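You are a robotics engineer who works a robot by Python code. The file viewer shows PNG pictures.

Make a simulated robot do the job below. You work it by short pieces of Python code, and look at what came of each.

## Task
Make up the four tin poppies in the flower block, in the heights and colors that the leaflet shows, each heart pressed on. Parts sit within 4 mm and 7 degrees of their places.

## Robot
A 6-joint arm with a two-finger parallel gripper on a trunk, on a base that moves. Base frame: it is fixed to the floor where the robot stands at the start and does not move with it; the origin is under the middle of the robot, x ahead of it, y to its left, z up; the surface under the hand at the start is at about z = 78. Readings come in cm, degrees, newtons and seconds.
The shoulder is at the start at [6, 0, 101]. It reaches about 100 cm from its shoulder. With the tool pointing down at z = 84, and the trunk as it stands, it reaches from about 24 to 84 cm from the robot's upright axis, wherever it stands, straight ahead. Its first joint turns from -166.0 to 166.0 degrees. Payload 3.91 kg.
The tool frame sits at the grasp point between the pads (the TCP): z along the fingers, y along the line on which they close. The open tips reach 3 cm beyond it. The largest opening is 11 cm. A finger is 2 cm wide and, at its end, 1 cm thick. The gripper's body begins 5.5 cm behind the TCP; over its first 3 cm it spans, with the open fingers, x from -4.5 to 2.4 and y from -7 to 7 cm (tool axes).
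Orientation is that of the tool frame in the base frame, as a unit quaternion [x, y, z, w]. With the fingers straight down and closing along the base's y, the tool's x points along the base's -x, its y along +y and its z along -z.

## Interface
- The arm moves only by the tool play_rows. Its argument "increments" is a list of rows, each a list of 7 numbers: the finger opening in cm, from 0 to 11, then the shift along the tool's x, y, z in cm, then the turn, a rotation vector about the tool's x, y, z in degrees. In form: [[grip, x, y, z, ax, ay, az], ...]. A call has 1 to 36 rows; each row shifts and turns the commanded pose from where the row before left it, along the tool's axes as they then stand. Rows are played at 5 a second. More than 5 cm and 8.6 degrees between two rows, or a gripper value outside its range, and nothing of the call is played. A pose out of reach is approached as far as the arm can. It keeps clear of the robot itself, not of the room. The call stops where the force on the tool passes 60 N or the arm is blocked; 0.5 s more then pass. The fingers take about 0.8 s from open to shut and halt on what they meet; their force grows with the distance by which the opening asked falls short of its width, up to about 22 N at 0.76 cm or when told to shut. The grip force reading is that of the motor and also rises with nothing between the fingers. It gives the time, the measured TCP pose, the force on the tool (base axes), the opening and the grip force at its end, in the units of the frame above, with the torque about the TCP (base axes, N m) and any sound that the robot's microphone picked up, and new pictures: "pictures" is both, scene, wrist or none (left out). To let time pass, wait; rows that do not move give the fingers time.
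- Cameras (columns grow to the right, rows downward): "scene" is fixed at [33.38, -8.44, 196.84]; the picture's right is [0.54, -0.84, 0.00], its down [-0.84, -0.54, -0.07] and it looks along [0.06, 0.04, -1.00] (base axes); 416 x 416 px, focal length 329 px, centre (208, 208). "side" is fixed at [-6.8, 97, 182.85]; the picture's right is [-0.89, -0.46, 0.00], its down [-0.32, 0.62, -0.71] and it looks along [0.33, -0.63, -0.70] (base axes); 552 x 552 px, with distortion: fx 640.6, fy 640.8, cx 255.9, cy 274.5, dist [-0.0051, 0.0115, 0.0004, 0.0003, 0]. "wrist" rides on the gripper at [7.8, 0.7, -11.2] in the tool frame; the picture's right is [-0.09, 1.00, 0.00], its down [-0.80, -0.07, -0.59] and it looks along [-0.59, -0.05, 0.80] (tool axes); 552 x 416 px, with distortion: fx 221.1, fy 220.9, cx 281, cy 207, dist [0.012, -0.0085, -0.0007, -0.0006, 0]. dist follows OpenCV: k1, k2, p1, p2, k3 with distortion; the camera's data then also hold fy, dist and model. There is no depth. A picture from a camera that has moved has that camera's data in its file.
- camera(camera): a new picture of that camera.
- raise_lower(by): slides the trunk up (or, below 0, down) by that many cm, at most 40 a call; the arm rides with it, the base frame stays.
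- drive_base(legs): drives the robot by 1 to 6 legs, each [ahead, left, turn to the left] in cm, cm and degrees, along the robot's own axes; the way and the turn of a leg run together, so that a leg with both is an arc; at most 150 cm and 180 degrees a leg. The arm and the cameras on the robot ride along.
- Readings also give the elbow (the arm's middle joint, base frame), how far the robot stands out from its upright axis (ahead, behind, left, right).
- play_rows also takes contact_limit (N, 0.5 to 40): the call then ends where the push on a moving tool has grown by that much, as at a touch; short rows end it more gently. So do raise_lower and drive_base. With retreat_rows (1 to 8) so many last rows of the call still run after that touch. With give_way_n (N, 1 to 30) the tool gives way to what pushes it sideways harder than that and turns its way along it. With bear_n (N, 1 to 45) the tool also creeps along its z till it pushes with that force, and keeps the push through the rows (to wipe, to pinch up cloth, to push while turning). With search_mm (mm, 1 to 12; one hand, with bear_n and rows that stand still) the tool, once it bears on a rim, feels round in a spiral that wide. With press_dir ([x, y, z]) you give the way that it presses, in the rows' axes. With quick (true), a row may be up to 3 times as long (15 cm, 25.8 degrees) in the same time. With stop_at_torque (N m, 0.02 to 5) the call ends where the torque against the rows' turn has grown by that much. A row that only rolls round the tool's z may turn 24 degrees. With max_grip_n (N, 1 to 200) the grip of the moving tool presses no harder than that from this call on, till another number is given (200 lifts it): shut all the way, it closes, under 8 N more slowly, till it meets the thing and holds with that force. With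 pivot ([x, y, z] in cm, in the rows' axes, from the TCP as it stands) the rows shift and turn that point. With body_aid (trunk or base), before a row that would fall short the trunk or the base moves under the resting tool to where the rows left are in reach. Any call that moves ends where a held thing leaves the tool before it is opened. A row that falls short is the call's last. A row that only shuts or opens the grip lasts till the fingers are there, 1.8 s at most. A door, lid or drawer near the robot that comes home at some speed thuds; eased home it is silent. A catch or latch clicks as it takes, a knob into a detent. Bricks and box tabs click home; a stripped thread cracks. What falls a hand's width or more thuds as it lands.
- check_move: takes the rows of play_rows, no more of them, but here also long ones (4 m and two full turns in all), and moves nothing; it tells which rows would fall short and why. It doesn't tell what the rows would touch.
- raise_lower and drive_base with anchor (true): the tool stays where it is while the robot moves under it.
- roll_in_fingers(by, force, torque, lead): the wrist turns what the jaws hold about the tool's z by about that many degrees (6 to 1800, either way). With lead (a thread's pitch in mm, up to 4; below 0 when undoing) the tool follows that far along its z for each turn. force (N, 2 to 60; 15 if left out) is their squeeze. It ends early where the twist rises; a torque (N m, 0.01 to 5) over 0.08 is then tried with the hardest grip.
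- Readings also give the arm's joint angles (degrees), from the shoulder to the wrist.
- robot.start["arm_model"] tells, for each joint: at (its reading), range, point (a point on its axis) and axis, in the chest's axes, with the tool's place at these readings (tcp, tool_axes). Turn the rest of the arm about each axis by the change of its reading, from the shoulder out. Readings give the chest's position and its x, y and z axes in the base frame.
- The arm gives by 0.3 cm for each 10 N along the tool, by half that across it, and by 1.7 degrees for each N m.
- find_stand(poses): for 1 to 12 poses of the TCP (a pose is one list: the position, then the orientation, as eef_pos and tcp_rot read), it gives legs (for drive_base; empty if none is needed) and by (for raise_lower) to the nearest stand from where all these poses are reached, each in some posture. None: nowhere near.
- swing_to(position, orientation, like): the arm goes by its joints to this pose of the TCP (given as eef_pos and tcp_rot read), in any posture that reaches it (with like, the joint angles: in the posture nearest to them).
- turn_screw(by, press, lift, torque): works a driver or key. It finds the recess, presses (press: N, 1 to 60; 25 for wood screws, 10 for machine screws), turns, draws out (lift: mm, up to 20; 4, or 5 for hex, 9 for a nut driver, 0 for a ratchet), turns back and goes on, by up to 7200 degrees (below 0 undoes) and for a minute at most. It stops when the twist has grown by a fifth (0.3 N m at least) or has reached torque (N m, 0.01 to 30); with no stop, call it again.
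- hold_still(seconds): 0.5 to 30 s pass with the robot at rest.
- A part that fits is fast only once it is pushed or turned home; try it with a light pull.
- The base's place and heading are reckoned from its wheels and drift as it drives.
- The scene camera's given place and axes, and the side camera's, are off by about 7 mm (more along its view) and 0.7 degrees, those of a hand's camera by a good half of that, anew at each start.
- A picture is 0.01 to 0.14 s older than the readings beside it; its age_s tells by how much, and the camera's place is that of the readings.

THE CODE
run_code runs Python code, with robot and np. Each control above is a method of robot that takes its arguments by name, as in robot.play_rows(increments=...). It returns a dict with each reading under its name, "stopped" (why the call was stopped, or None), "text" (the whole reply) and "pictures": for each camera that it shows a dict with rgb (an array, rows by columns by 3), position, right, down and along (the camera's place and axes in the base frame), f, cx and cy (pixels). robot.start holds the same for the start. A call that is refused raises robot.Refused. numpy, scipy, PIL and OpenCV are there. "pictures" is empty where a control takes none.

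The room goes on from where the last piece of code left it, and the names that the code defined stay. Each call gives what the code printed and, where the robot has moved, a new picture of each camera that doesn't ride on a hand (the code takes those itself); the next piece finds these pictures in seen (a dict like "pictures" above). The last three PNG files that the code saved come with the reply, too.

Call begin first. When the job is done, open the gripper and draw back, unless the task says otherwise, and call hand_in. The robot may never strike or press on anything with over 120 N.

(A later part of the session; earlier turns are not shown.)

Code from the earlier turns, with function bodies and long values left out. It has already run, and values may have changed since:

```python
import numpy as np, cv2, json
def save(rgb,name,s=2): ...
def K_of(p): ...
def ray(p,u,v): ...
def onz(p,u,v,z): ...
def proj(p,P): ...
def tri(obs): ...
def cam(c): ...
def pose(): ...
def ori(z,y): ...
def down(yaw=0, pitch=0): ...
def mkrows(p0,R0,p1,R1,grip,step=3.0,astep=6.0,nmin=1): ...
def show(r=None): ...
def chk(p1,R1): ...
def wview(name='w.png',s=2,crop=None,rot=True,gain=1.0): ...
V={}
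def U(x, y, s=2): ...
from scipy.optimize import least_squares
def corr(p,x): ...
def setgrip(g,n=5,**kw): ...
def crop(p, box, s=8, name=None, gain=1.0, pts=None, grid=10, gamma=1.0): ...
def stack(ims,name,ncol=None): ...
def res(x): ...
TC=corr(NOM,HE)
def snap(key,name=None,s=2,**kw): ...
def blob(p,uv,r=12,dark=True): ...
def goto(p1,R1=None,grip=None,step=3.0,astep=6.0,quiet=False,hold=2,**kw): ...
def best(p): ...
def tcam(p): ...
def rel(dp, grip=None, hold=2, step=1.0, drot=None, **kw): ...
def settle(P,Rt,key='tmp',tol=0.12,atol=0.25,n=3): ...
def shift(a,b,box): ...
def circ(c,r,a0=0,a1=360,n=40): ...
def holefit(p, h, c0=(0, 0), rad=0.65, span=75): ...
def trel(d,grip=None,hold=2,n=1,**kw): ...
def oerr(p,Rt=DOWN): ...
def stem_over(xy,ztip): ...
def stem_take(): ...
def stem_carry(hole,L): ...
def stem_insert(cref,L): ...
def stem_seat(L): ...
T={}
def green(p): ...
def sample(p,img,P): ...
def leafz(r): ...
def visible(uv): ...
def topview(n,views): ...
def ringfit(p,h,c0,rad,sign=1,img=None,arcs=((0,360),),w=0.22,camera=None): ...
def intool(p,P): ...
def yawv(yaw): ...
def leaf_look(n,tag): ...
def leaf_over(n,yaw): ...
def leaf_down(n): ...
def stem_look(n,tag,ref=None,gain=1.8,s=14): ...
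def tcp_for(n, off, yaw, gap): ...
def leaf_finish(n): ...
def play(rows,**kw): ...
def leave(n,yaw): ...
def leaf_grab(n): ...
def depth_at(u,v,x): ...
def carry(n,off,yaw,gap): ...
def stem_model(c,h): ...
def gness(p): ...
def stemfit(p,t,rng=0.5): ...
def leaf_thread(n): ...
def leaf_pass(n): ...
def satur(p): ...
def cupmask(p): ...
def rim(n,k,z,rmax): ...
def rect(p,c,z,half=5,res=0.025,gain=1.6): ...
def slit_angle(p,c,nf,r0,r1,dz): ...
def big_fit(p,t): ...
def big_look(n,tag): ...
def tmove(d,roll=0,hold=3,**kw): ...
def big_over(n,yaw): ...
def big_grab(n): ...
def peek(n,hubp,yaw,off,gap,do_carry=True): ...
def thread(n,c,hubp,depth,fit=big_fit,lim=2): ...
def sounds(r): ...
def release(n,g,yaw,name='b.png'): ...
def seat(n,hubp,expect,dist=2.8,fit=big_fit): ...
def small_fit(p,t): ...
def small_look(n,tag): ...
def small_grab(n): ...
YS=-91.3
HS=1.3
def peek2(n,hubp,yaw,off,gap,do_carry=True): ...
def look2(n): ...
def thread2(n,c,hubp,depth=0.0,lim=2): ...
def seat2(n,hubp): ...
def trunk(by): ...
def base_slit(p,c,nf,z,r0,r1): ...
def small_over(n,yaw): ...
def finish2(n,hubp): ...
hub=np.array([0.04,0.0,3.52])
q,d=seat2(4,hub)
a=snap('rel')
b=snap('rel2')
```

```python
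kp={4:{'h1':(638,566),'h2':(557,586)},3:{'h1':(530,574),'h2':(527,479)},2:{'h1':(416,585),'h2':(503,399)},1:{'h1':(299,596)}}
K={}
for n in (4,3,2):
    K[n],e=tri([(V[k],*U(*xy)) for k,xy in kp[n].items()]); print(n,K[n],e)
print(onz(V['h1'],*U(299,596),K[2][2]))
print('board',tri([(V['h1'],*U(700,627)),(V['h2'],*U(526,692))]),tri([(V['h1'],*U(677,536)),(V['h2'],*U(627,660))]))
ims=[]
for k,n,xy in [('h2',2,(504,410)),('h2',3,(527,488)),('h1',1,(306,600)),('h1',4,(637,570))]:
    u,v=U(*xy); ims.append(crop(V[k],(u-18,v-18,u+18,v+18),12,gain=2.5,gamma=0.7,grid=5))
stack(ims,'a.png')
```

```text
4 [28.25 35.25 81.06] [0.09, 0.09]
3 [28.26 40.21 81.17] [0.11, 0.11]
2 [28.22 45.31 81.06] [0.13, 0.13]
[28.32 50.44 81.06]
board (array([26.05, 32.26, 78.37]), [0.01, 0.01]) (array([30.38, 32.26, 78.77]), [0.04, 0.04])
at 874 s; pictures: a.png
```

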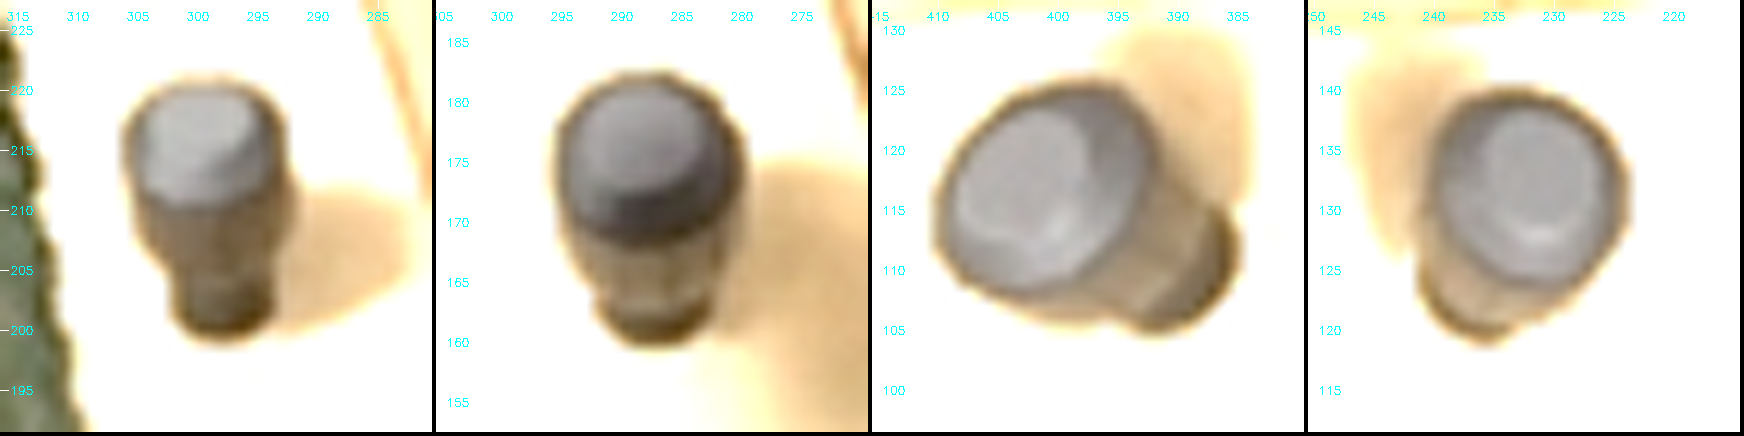

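```python
goto([28.25,35.25,88],down(0),quiet=True)
goto([28.25,35.25,85.5],down(0)); snap('h3')
goto([24.5,35.25,85.5],down(0)); snap('h4')
goto([33,35.25,86.5],down(0)); snap('h5')
goto([28.25,35.25,85.5],down(0)); snap('h6')
ims=[]
for k in ['h3','h4','h5','h2']:
    u,v=proj(V[k],[28.25,35.25,80.5]); ims.append(crop(V[k],(u-18,v-20,u+18,v+20),12,gain=2.0,gamma=0.8,grid=2,pts=[(proj(V[k],circ([28.25,35.25,81.3],.45,n=16)),(255,0,0),1),(proj(V[k],circ([28.25,35.25,78.55],.47,n=16)),(0,0,255),1)]))
stack(ims,'a.png')
```

```text
t 878.4 pos [28.23, 35.23, 85.62] z [0.0, -0.006, -1.0] y [0.0, 1.0, -0.006] F [0.2, 0.4, 0.8] T [-0.01, 0.01, 0.01] open 3.46 gf 0.1 J [-61.6, 35.9, 0.0, 114.5, -0.3, 29.8, 61.7] stop None
t 879.5 pos [24.42, 35.11, 85.49] z [0.0, 0.004, -1.0] y [0.0, 1.0, 0.004] F [0.4, 0.8, -0.6] T [0.02, 0.02, 0.01] open 3.46 gf 0.0 J [-67.2, 34.5, 0.0, 118.4, 0.0, 26.6, 67.1] stop None
t 880.6 pos [33.18, 35.33, 86.47] z [0.002, -0.004, -1.0] y [-0.004, 1.0, -0.004] F [0.2, 0.5, -0.7] T [0.01, 0.0, 0.0] open 3.46 gf 0.1 J [-55.1, 36.7, 0.0, 108.7, -0.2, 34.6, 55.1] stop None
t 881.6 pos [27.99, 35.23, 85.36] z [-0.0, 0.004, -1.0] y [-0.002, 1.0, 0.004] F [0.4, -0.5, 0.0] T [0.0, 0.01, 0.04] open 3.46 gf 0.1 J [-61.7, 35.9, 0.0, 114.7, 0.2, 29.2, 61.5] stop None
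at 882 s; pictures: scene, side, a.png
```

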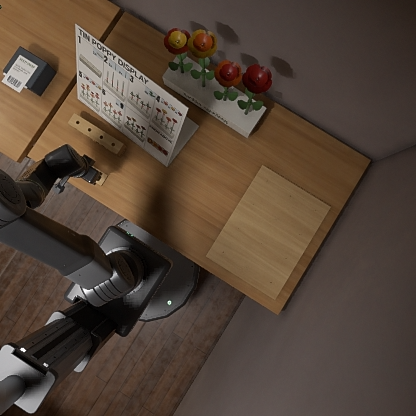

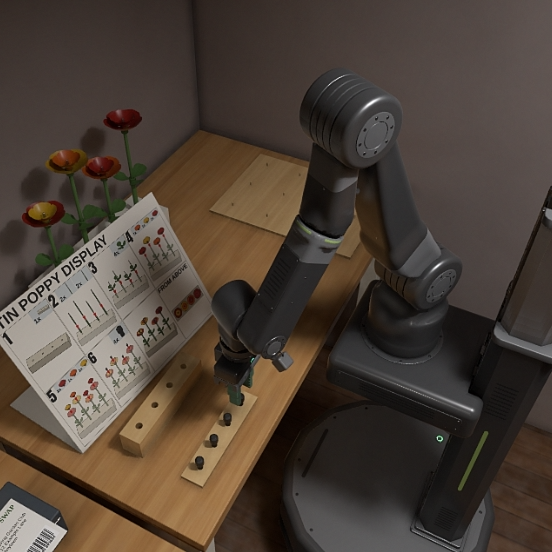

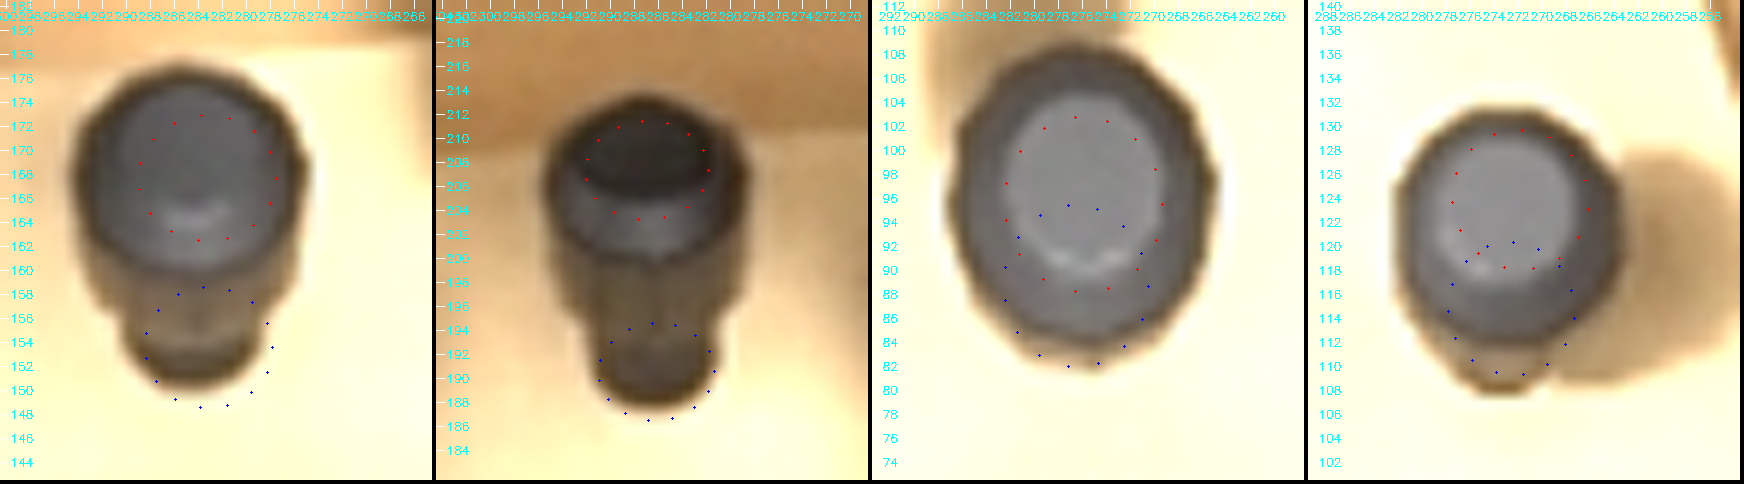

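```python
X,e=tri([(V['h3'],285.1,170.2),(V['h4'],287.2,209.1),(V['h5'],275.8,97.4),(V['h2'],273.2,123.3)]); print(X,e)
def heart_rings(c,g):
    Rt,Rb,Rs,hc,hb,Ht=g
    return [(Rt,0),(Rb,hc),(Rb,hb)],[(Rs,hb),(Rs,Ht)]
def heart_mask(camr,c,g,sgn,box,ss=6):
    u0,v0,u1,v1=box; m=np.zeros(((v1-v0)*ss,(u1-u0)*ss),np.uint8)
    for grp in heart_rings(c,g):
        P=np.vstack([circ([c[0],c[1],c[2]+sgn*d],r_,n=32) for r_,d in grp]); uv=(proj(camr,P)-[u0,v0]+0.5)*ss-0.5
        cv2.fillConvexPoly(m,cv2.convexHull((uv*16).astype(np.int32)),255,cv2.LINE_AA,4)
    return cv2.GaussianBlur(cv2.resize(m.astype(np.float32)/255,(u1-u0,v1-v0),interpolation=cv2.INTER_AREA),(0,0),0.5)
def darkmask(p,box):
    u0,v0,u1,v1=box; a=p['rgb'][v0:v1,u0:u1,0].astype(float)
    return np.clip((115-a)/50,0,1)
from scipy.optimize import minimize
ks=['h3','h4','h5','h6','h2']; boxes={}
for k in ks:
    u,v=proj(V[k],[28.3,35.3,80.3]).astype(int); boxes[k]=(u-16,v-19,u+16,v+20)
DM={k:darkmask(V[k],boxes[k]) for k in ks}
def resid(x):
    out=[]
    for i,k in enumerate(ks):
        c=x[:3]+x[9+3*i:12+3*i]
        out+=list((heart_mask(V[k],c,x[3:9],-1,boxes[k])-DM[k]).ravel()/0.3)
    return np.r_[out,x[9:]/0.05]
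s=least_squares(resid,np.r_[X,0.45,0.72,0.47,0.35,1.6,2.8,np.zeros(15)],diff_step=None,jac=lambda x:np.array([(resid(x+d*0.02)-resid(x-d*0.02))/0.04 for d in np.eye(len(x))]).T,max_nfev=15)
print(s.x[:9],s.x[9:].reshape(-1,3)); HG=s.x[3:9].copy(); KZ=s.x[2]
```

```text
[28.24 35.27 81.59] [0.15, 0.01, 0.07, 0.17]
[28.35 35.26 81.05  0.8   0.77  0.51  0.07  1.09  2.58] [[ 0.12  0.11 -0.05]
 [-0.04  0.    0.26]
 [ 0.07 -0.01 -0.03]
 [-0.   -0.01 -0.14]
 [-0.14 -0.1  -0.04]]
at 882 s; pictures: none, as the robot has not moved
```

```python
KZ=81.58
for k,top,bot in [('h3',(285.1,170.2),(284.7,150.2)),('h4',(287.2,209.1),(286.5,187.3))]:
    print(k,onz(V[k],*top,KZ),onz(V[k],*bot,78.55)+[0.49,0,0])
def heart_fit(p,t):
    # far outline of the body and near outline of the sleeve, both dark on light
    g=p['rgb'][...,0].astype(float)
    c1,e1,r1=ringfit(p,t[2]+0.35,t,0.75,1,img=g,arcs=((75,285),),w=0.3)
    c1,e1,r1=ringfit(p,t[2]+0.35,c1,0.75,1,img=g,arcs=((75,285),),w=0.15)
    c2,e2,r2=ringfit(p,t[2]+3.03,c1,0.49,1,img=g,arcs=((-60,60),),w=0.2)
    return np.array([*c1,t[2]]),c2,(round(e1,3),round(r1,3),round(e2,3))
KP={n:np.array([28.25,35.26+5*(4-n),KZ]) for n in (1,2,3,4)}
def heart_look(n,tag):
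    p=snap(tag); t=intool(p,KP[n]); c,c2,e=heart_fit(p,t); print(tag,'pred',t,'body',c,'sleeve',c2,e); return p,c,c2
def heart_img(p,c,c2,gain=2.0,s=12):
    return crop(p,(262,146,306,204),s,gain=gain,gamma=0.8,grid=5,pts=[(proj(TC,circ([*c[:2],c[2]+.35],.75,n=24)),(255,0,0),1),(proj(TC,circ([*c2,c[2]+3.03],.49,-70,70,n=9)),(0,0,255),1),(proj(TC,c),(255,0,0),2)])
setgrip(2.6,4)
p,c,c2=heart_look(4,'lo'); tmove([c[0],c[1],0])
p,c,c2=heart_look(4,'lo2')
r=rel([0,0,KZ+1.7-best(p)[0][2]],step=0.4,contact_limit=2.5); show()
p,c,c2=heart_look(4,'ld')
stack([heart_img(p,c,c2)],'a.png')
```

```text
h3 [28.33 35.39 81.58] [28.44 35.42 78.55]
h4 [28.23 35.27 81.58] [28.37 35.31 78.55]
lo pred [-0.3  -0.02  3.87] body [-0.23 -0.02  3.87] sleeve [-0.25 -0.02] (0.031, 0.765, 0.018)
lo2 pred [ 0.08 -0.03  3.86] body [ 0.06 -0.02  3.86] sleeve [ 0.05 -0.02] (0.024, 0.759, 0.009)
t 885.8 pos [28.35, 35.23, 83.39] z [-0.004, -0.0, -1.0] y [-0.002, 1.0, 0.0] F [-1.0, -0.4, -0.4] T [0.02, -0.02, 0.02] open 2.55 gf 0.1 J [-61.3, 39.4, 0.0, 114.6, 0.2, 26.0, 61.1] stop None
ld pred [ 0.08 -0.02  1.79] body [ 0.02 -0.03  1.79] sleeve [-0.01 -0.04] (0.024, 0.765, 0.018)
at 886 s; pictures: scene, side, a.png
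```

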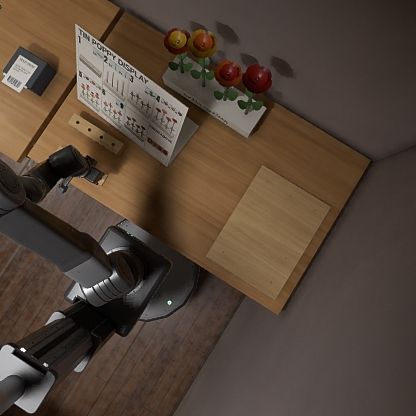

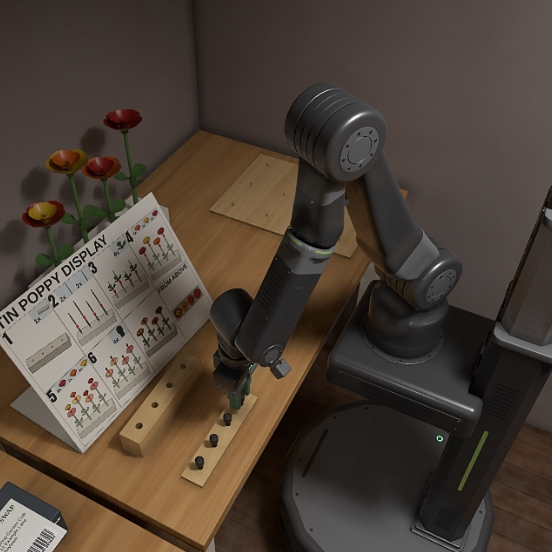

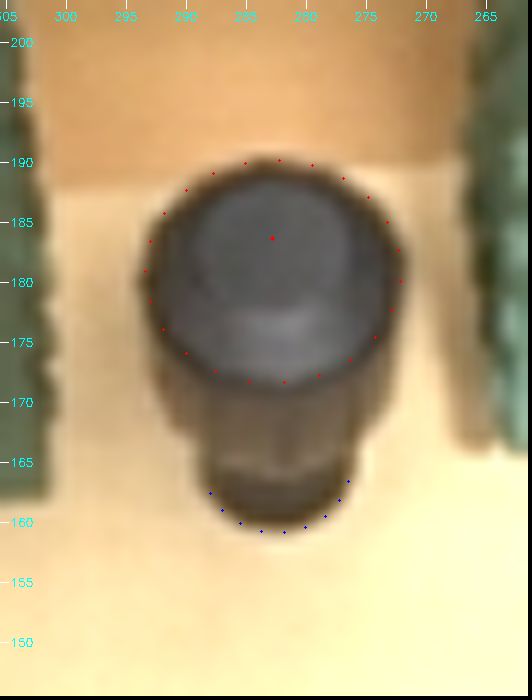

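```python
def heart_grab(n):
    pa,c,c2=heart_look(n,'ld')
    r=setgrip(0,8,max_grip_n=7); r=setgrip(0,4,max_grip_n=200); show()
    assert 1.2<r['opening']<1.7
    p=snap('lg'); t=intool(p,KP[n]); h=(t[2]+c[2])/2
    r=rel([0,0,2.5],step=0.4,contact_limit=6); show(); assert not r['stopped']
    q=snap('lh')
    out=[]
    for a in (p,q):
        g=a['rgb'][...,0].astype(float)
        s2=ringfit(a,h+3.03,c2,0.49,1,img=g,arcs=((-55,55),),w=0.2); s1=ringfit(a,h+0.35,c,0.75,1,img=g,arcs=((140,220),),w=0.2)
        print('sleeve',s2,'body far',s1); out.append((s1[0],s2[0]))
    stack([heart_img(pa,c,c2)]+[heart_img(a,np.array([*o[0],h]),o[1]) for a,o in zip((p,q),out)],'b.png')
    rel([0,0,8],step=1.5)
    return np.array([*out[1][1],h+3.03])
tmove([0,-0.03,0.25])
hb=heart_grab(4); print(hb)
```

```text
ld pred [ 0.06 -0.1   1.53] body [0.02 0.02 1.53] sleeve [0.   0.02] (0.023, 0.764, 0.014)
t 890.2 pos [28.3, 35.36, 83.12] z [0.008, 0.0, -1.0] y [-0.002, 1.0, -0.0] F [-0.1, 0.4, -0.2] T [0.01, 0.01, -0.01] open 1.47 gf 22.0 J [-61.5, 39.7, 0.0, 114.9, -0.5, 25.1, 61.9] stop None
t 892.2 pos [28.25, 35.14, 85.54] z [0.008, 0.0, -1.0] y [-0.002, 1.0, -0.0] F [0.8, 0.4, 0.3] T [0.03, 0.0, 0.03] open 1.47 gf 22.2 J [-61.5, 35.9, 0.0, 114.6, -0.4, 29.3, 61.9] stop None
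sleeve (array([-0.01,  0.01]), 0.013114318041750346, 0.4903425714202183) body far (array([-0.02,  0.04]), 0.015760088200313462, 0.7493435768333375)
sleeve (array([-0.01,  0.01]), 0.015060373930612651, 0.4882698696584137) body far (array([-0.02,  0.03]), 0.017390266496942433, 0.7528984951350448)
[-0.01  0.01  4.56]
at 894 s; pictures: scene, side, b.png
```

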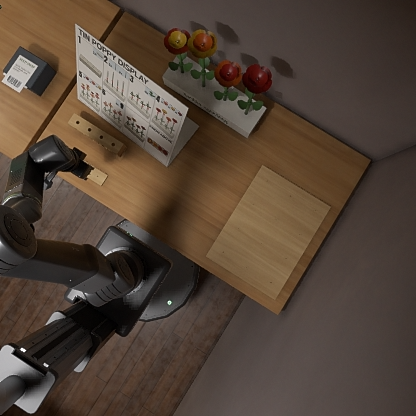

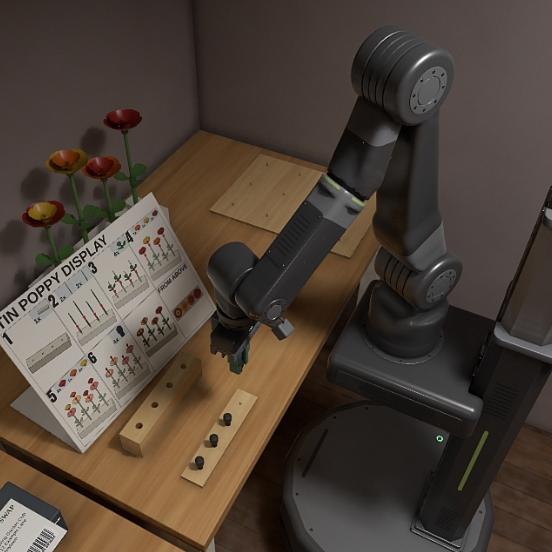

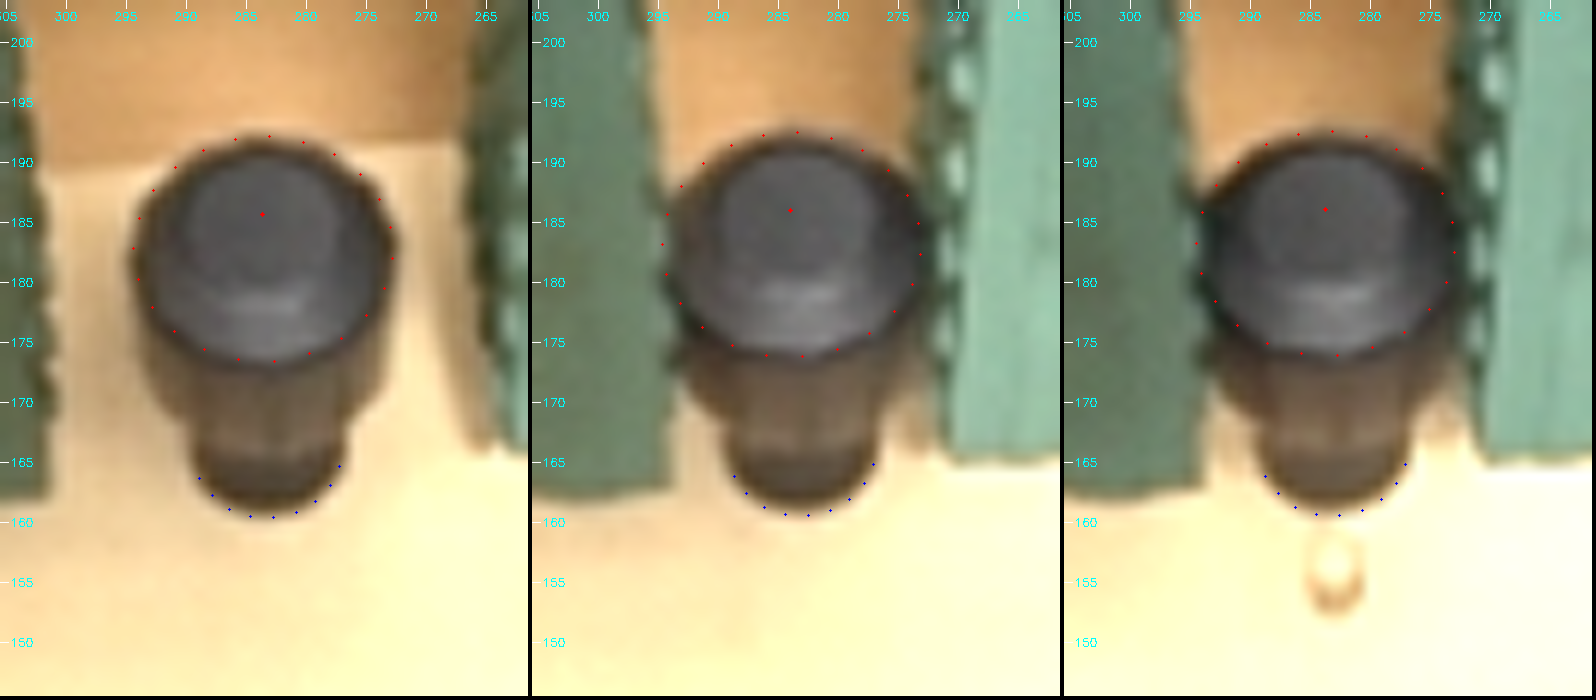

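```python
def heart_carry(n,hb,yaw):
    trunk(10)
    goto([36,14,108],down(0),quiet=True)
    carry(n,hb,yaw,1.6 if n in (1,3) else 2.2)
def look3(n,hb,name='a.png',gain=2.2):
    p=snap('pk1'); t=intool(p,T[n]); print('pred',t,oerr(p,down(0))[:2])
    c=np.array([*hb[:2],t[2]]); uv=proj(TC,c)
    im=crop(p,(uv[0]-16,uv[1]-18,uv[0]+16,uv[1]+22),20,gain=gain,grid=2,pts=[(proj(TC,circ(c,.225,n=16)),(0,255,255),1),(proj(TC,c),(0,255,255),2),(proj(TC,circ(c+[0,0,0.76],.63)),(255,255,255),1),(proj(TC,circ(hb,.49,-70,70,n=9)),(0,0,255),2)])
    stack([im,crop(p,(215,80,355,220),5,gain=1.8)],name)
    return p,t
heart_carry(1,hb,0)
p,t=look3(1,hb)
```

```text
trunk [-53.5, 0.5] [28.49, 35.17, 103.61] None
t 910.0 pos [75.57, 28.87, 108.88] z [-0.004, -0.004, -1.0] y [-0.002, 1.0, -0.004] F [-0.4, 0.4, -0.8] T [0.0, -0.03, -0.01] open 1.47 gf 21.9 J [-21.9, 63.8, 0.0, 27.3, -0.2, 88.9, 21.8] stop None
pred [-0.16 -0.05  6.07] [-0.27  0.09]
at 910 s; pictures: scene, side, a.png
```

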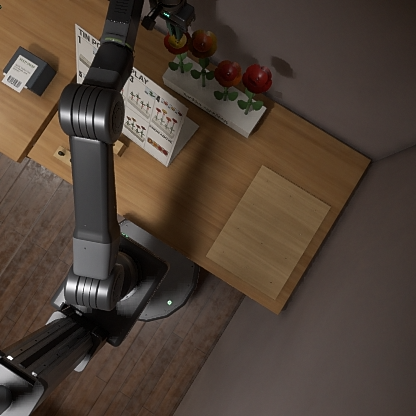

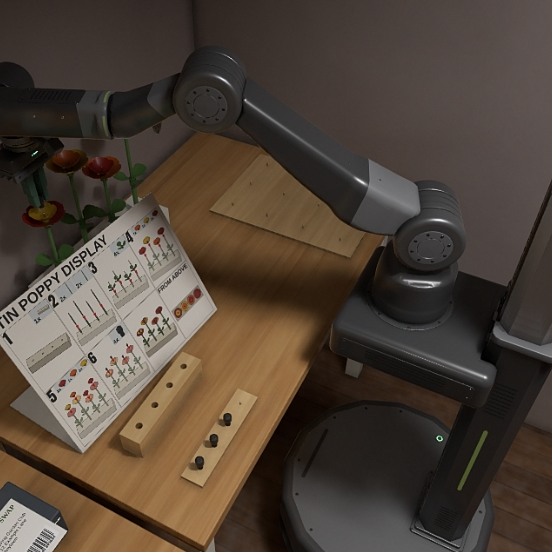

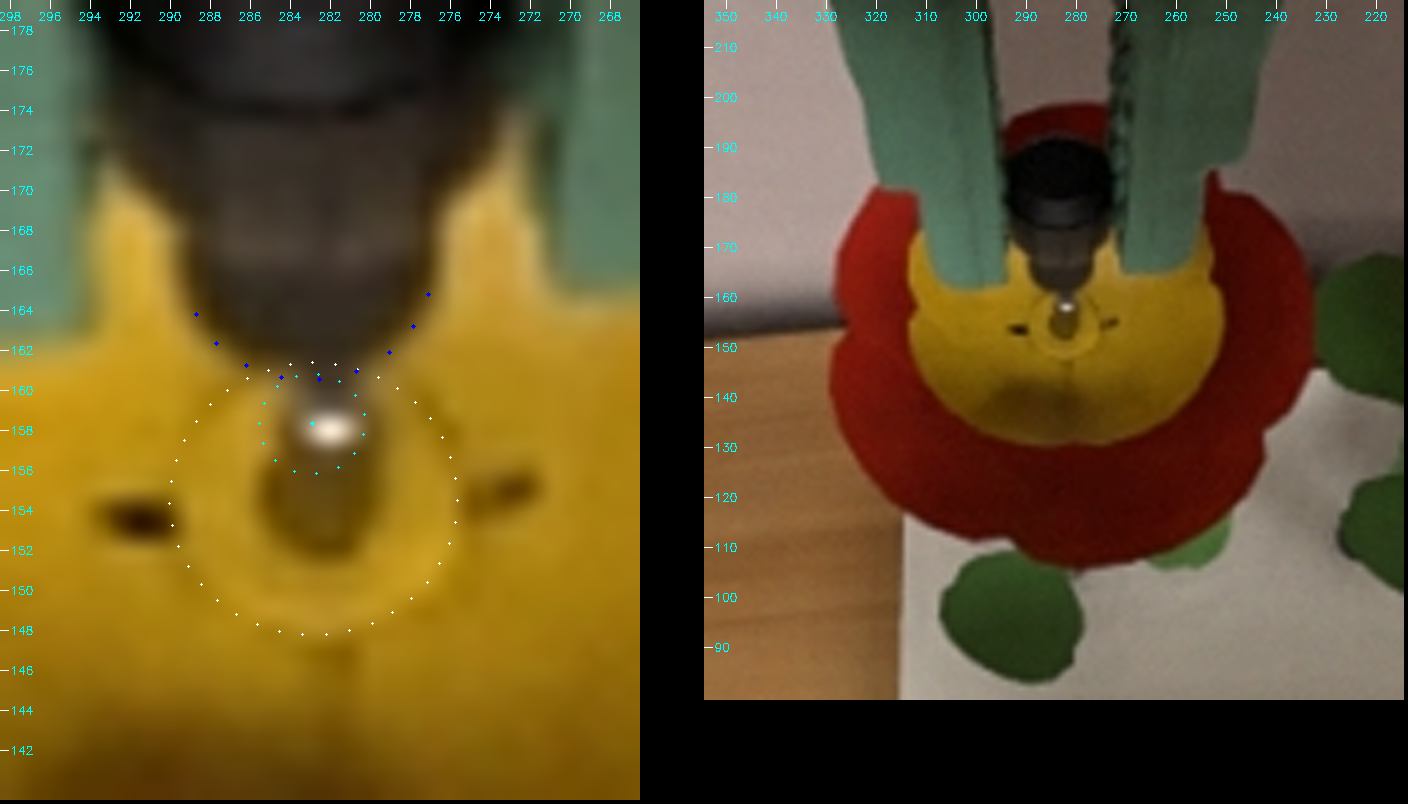

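```python
trel([0,-0.06,0],hold=3)
p=snap('th0'); print(intool(p,T[1]))
r=rel([0,0,-2.5],step=0.1,contact_limit=3); show(); print(r['text'].splitlines()[-1])
q=snap('th1'); t=intool(q,T[1]); print('tip in tool',t,'entered by',hb[2]-t[2])
stack([crop(a,(258,135,308,200),11,gain=2.2,grid=5,pts=[(proj(TC,circ(hb,.49,-70,70,n=9)),(0,0,255),1)]) for a in (p,q)],'a.png')
```

```text
[ 0.   -0.01  6.07]
t 916.4 pos [75.69, 28.78, 106.42] z [-0.004, -0.004, -1.0] y [-0.002, 1.0, -0.004] F [-1.2, -0.1, 0.0] T [-0.01, 0.0, 0.01] open 1.47 gf 22.2 J [-21.9, 64.9, 0.0, 29.2, -0.2, 86.0, 21.8] stop None
chest axes: [[1.0, 0.0005, -0.002], [-0.0005, 1.0, -0.0009], [0.002, 0.0009, 1.0]]
tip in tool [-0.   -0.02  3.59] entered by 0.9691445739952815
at 916 s; pictures: scene, side, a.png
```

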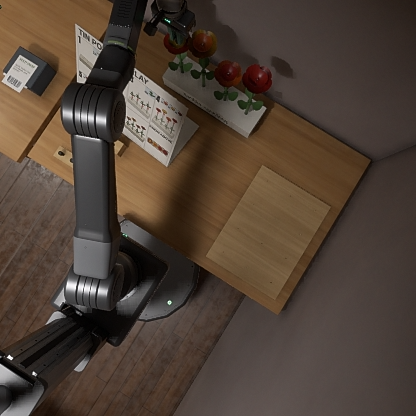

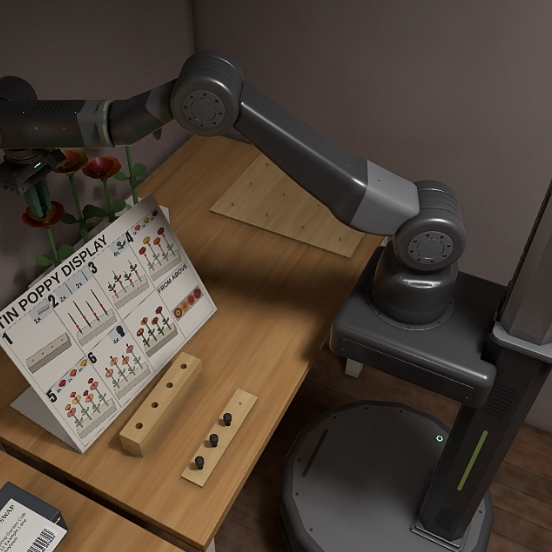

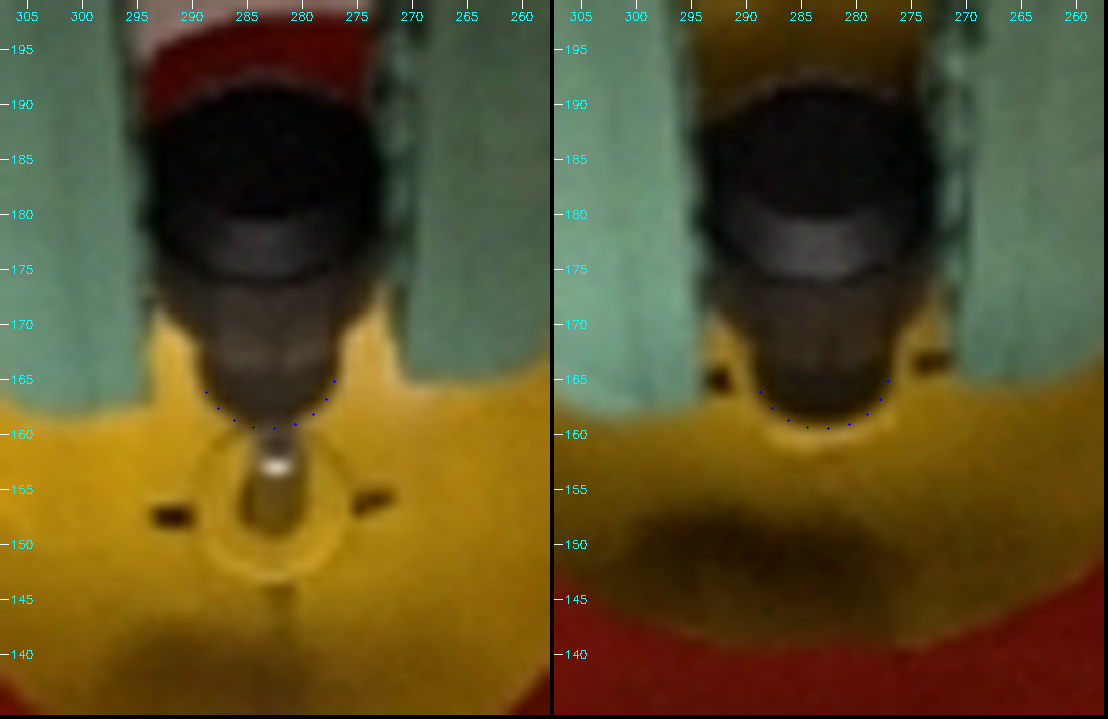

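```python
for lim in (4,12):
    r=rel([0,0,-0.9],step=0.05,contact_limit=lim,hold=0); show(); print([l for l in r['text'].splitlines() if not any(l.startswith(k) for k in robot.start)])
    q=snap('th1'); t=intool(q,T[1]); print('entered by',hb[2]-t[2])
stack([crop(a,(258,135,308,200),11,gain=2.2,grid=5,pts=[(proj(TC,circ(hb,.49,-70,70,n=9)),(0,0,255),1)]) for a in (q,)],'a.png')
```

```text
EXTRA {'heard': 'snap'}
t 917.8 pos [75.73, 28.74, 106.41] z [-0.002, -0.002, -1.0] y [-0.002, 1.0, -0.002] F [1.1, -0.6, 0.3] T [0.01, -0.11, -0.02] open 1.47 gf 21.7 J [-21.8, 64.8, 0.0, 29.3, -0.2, 85.8, 21.8] stop stopped in row 4: the force on the tool changed by as much as was asked; the commanded pose now lies on the row's line, as far along as the tool got
["joints allow a turn about the tool's z of: [150.0, -190.0]", 'heard: snap']
entered by 0.9785563870501734
t 921.4 pos [75.86, 28.66, 106.44] z [-0.002, -0.002, -1.0] y [-0.002, 1.0, -0.002] F [0.3, 0.2, 1.4] T [0.05, -0.08, 0.01] open 1.47 gf 21.8 J [-21.8, 64.8, 0.0, 29.4, -0.2, 85.8, 21.8] stop stopped in row 15: the force on the tool changed by as much as was asked; the commanded pose now lies on the row's line, as far along as the tool got
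["joints allow a turn about the tool's z of: [150.0, -190.0]"]
entered by 0.9600242027889303
at 921 s; pictures: scene, side, a.png
```

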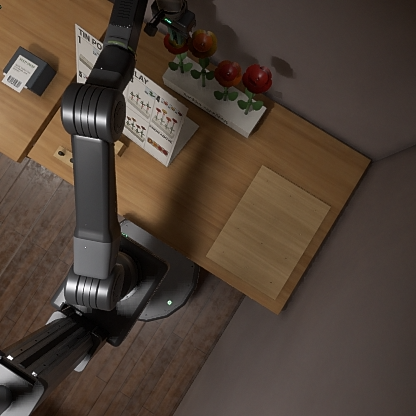

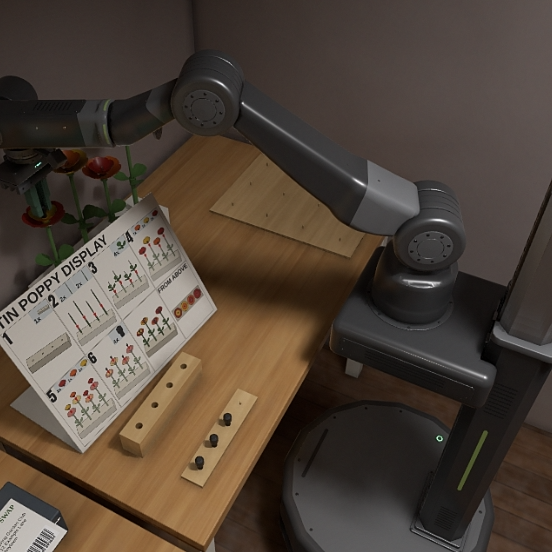

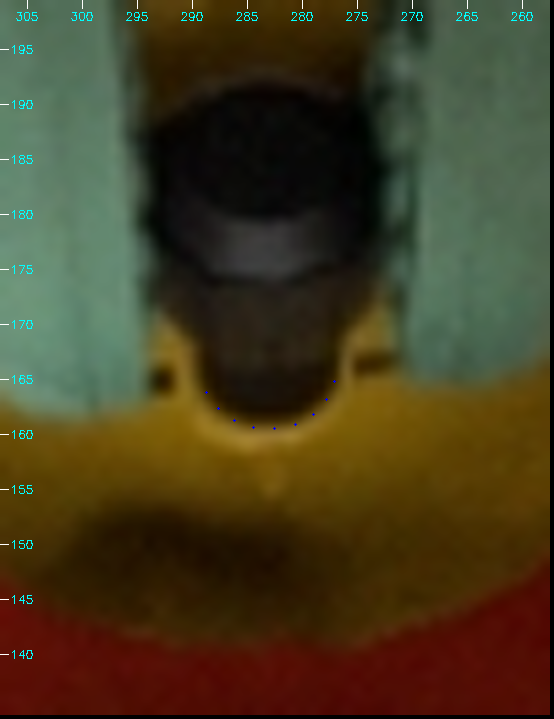

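```python
def heart_test(n):
    a=snap('pt0')
    r=rel([0,0,0.5],step=0.1,contact_limit=4); show(); b=snap('pt1')
    print('cup shift px on pull',shift(a,b,(255,128,310,158)))
    r=rel([0,0,-0.9],step=0.08,contact_limit=4,hold=0); show(); c=snap('pt2')
    print('entered by',hb[2]-intool(c,T[n])[2])
    setgrip(2.3,5); d=snap('rel')
    rel([0,0,4],step=0.8,contact_limit=3); show(); e=snap('rel2')
    stack([crop(x,(225,105,345,215),4,gain=2) for x in (a,b,d,e)],'c.png')
heart_test(1)
```

```text
t 923.0 pos [75.66, 28.72, 106.76] z [-0.002, -0.004, -1.0] y [-0.002, 1.0, -0.004] F [-0.1, 0.4, -0.6] T [0.01, -0.1, 0.01] open 1.47 gf 21.5 J [-21.9, 64.5, 0.0, 29.3, -0.2, 86.1, 21.9] stop None
cup shift px on pull [0.05 0.01]
t 925.5 pos [75.9, 28.79, 106.57] z [-0.004, -0.004, -1.0] y [-0.002, 1.0, -0.004] F [-0.5, 0.3, -0.1] T [0.01, -0.05, -0.02] open 1.47 gf 21.8 J [-21.9, 64.9, 0.0, 29.1, -0.3, 86.0, 21.8] stop stopped in row 10: the force on the tool changed by as much as was asked; the commanded pose now lies on the row's line, as far along as the tool got
entered by 0.9064440156565015
t 929.2 pos [75.7, 28.74, 110.62] z [-0.002, -0.008, -1.0] y [-0.002, 1.0, -0.008] F [-0.8, 0.0, 0.0] T [0.0, 0.01, 0.03] open 2.28 gf 0.1 J [-21.9, 63.4, 0.0, 25.7, -0.3, 91.0, 21.9] stop None
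at 929 s; pictures: scene, side, c.png
```

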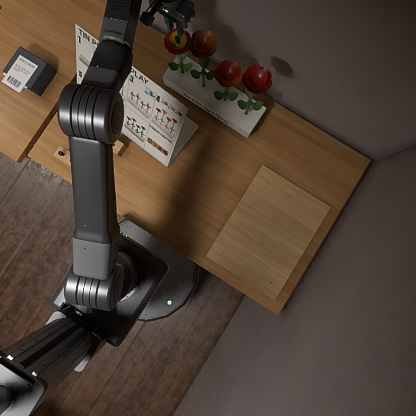

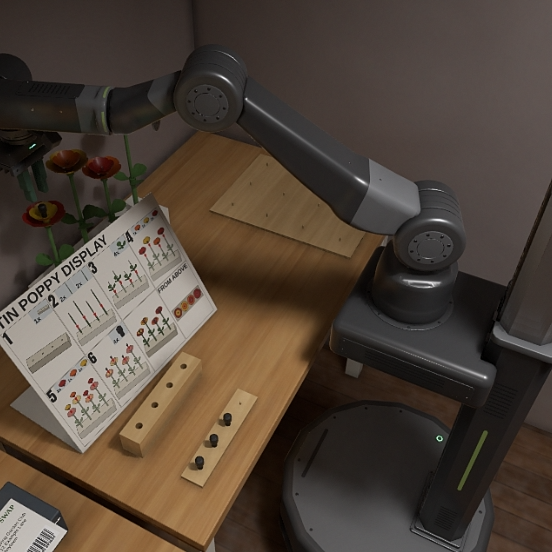

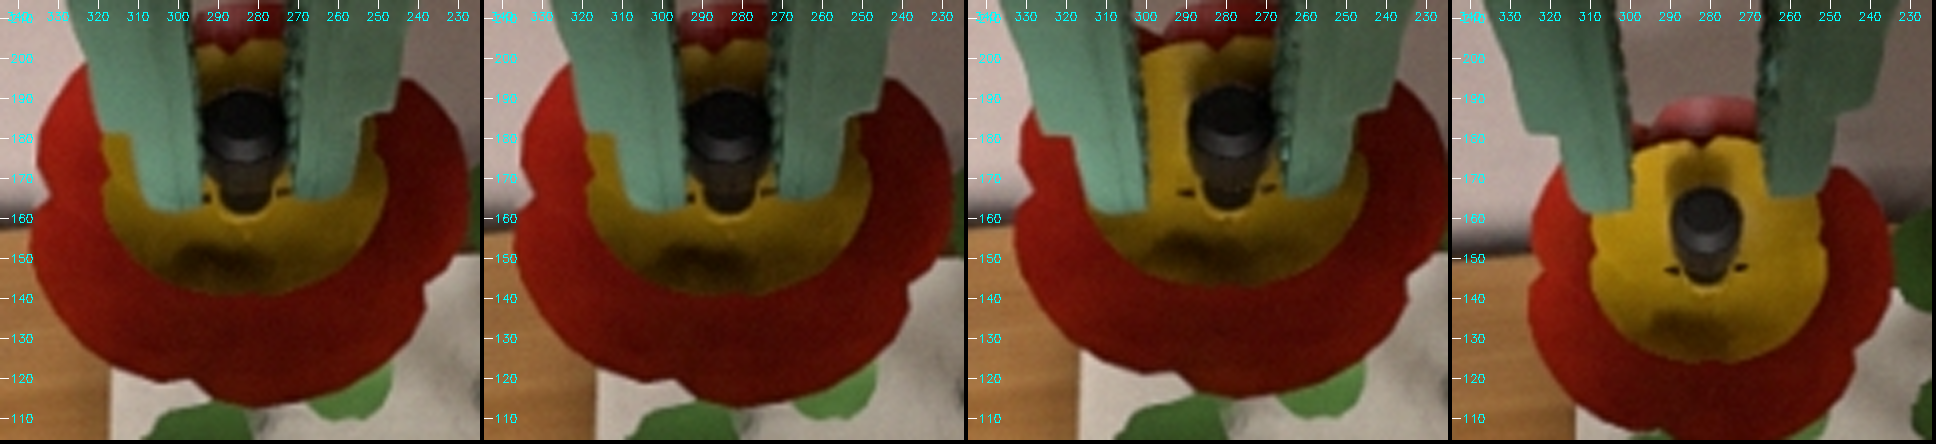

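```python
def leave(n,yaw):
    p0,_=pose()
    zc={1:112,3:116.5,2:117,4:117}[n]
    goto([p0[0],p0[1],max(zc,p0[2])],down(yaw),quiet=True,step=2)
    goto([64,p0[1],117],down(yaw),quiet=True)
def heart_fetch(k):
    goto([34,KP[k][1]-3,114],down(0),quiet=True,grip=2.6)
    goto([31,KP[k][1],106],down(0),quiet=True)
    trunk(-10)
    goto(KP[k]+[0,0,7],down(0),quiet=True)
    goto(KP[k]+[0,0,3.9],down(0))
    p,c,c2=heart_look(k,'lo'); assert np.linalg.norm(c[:2]-c2)<0.12; tmove([c[0],c[1],0])
    p,c,c2=heart_look(k,'lo2')
    r=rel([0,0,KZ+1.52-best(p)[0][2]],step=0.4,contact_limit=2.5); show(); assert not r['stopped']
    p,c,c2=heart_look(k,'ld')
    if abs(c[1])>0.04 or abs(c[0])>0.1: tmove([c[0],c[1],0])
    return heart_grab(k)
leave(1,0)
hb=heart_fetch(3); print(hb)
heart_carry(3,hb,0)
p,t=look3(3,hb)
```

```text
trunk [-43.4, 10.6] [31.19, 40.21, 95.89] None
t 939.7 pos [28.27, 40.15, 85.45] z [0.0, -0.002, -1.0] y [0.0, 1.0, -0.002] F [-0.8, -0.4, -0.3] T [0.0, 0.0, 0.0] open 2.6 gf 0.1 J [-65.0, 38.3, 0.0, 107.8, -0.1, 33.9, 65.2] stop None
lo pred [-0.02  0.06  3.89] body [-0.02  0.03  3.89] sleeve [-0.04  0.02] (0.024, 0.765, 0.017)
lo2 pred [-0.04 -0.05  3.99] body [-0.03 -0.06  3.99] sleeve [-0.04 -0.06] (0.026, 0.756, 0.025)
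t 942.6 pos [28.24, 40.3, 82.97] z [0.0, -0.002, -1.0] y [0.0, 1.0, -0.002] F [-0.2, -0.8, -0.3] T [0.04, 0.0, 0.02] open 2.6 gf 0.0 J [-65.1, 41.9, 0.0, 107.9, -0.1, 30.2, 65.2] stop None
ld pred [-0.06 -0.03  1.46] body [-0.05 -0.09  1.46] sleeve [-0.05 -0.08] (0.03, 0.758, 0.01)
ld pred [0.09 0.08 1.48] body [0.08 0.05 1.48] sleeve [0.04 0.05] (0.027, 0.766, 0.022)
t 947.4 pos [28.38, 40.2, 83.11] z [-0.002, -0.004, -1.0] y [-0.0, 1.0, -0.004] F [-0.1, -0.9, 1.6] T [0.01, 0.02, -0.02] open 1.48 gf 21.8 J [-64.7, 41.9, 0.0, 107.8, 0.3, 30.5, 64.4] stop None
t 949.4 pos [28.37, 40.16, 85.54] z [-0.002, -0.004, -1.0] y [-0.0, 1.0, -0.004] F [-0.4, 0.3, 0.3] T [0.03, -0.01, 0.01] open 1.48 gf 21.5 J [-64.7, 38.3, 0.0, 107.6, 0.2, 34.2, 64.5] stop None
sleeve (array([0.  , 0.02]), 0.013976244928012492, 0.4896203581268755) body far (array([0.03, 0.05]), 0.019794827161697913, 0.7470471126991274)
sleeve (array([-0.  ,  0.02]), 0.012064197948108096, 0.49872714966088466) body far (array([0.02, 0.04]), 0.0228771956175384, 0.7481397633690974)
[-0.    0.02  4.52]
trunk [-53.4, 0.6] [28.54, 40.11, 103.48] None
t 966.5 pos [75.33, 10.62, 109.06] z [0.004, 0.002, -1.0] y [-0.004, 1.0, 0.002] F [0.1, 0.5, -0.3] T [-0.01, -0.03, 0.0] open 1.48 gf 21.9 J [-7.7, 57.5, 0.0, 39.7, 0.0, 82.4, 7.5] stop None
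pred [0.07 0.01 6.17] [ 0.02 -0.29]
at 967 s; pictures: scene, side, b.png, a.png
```

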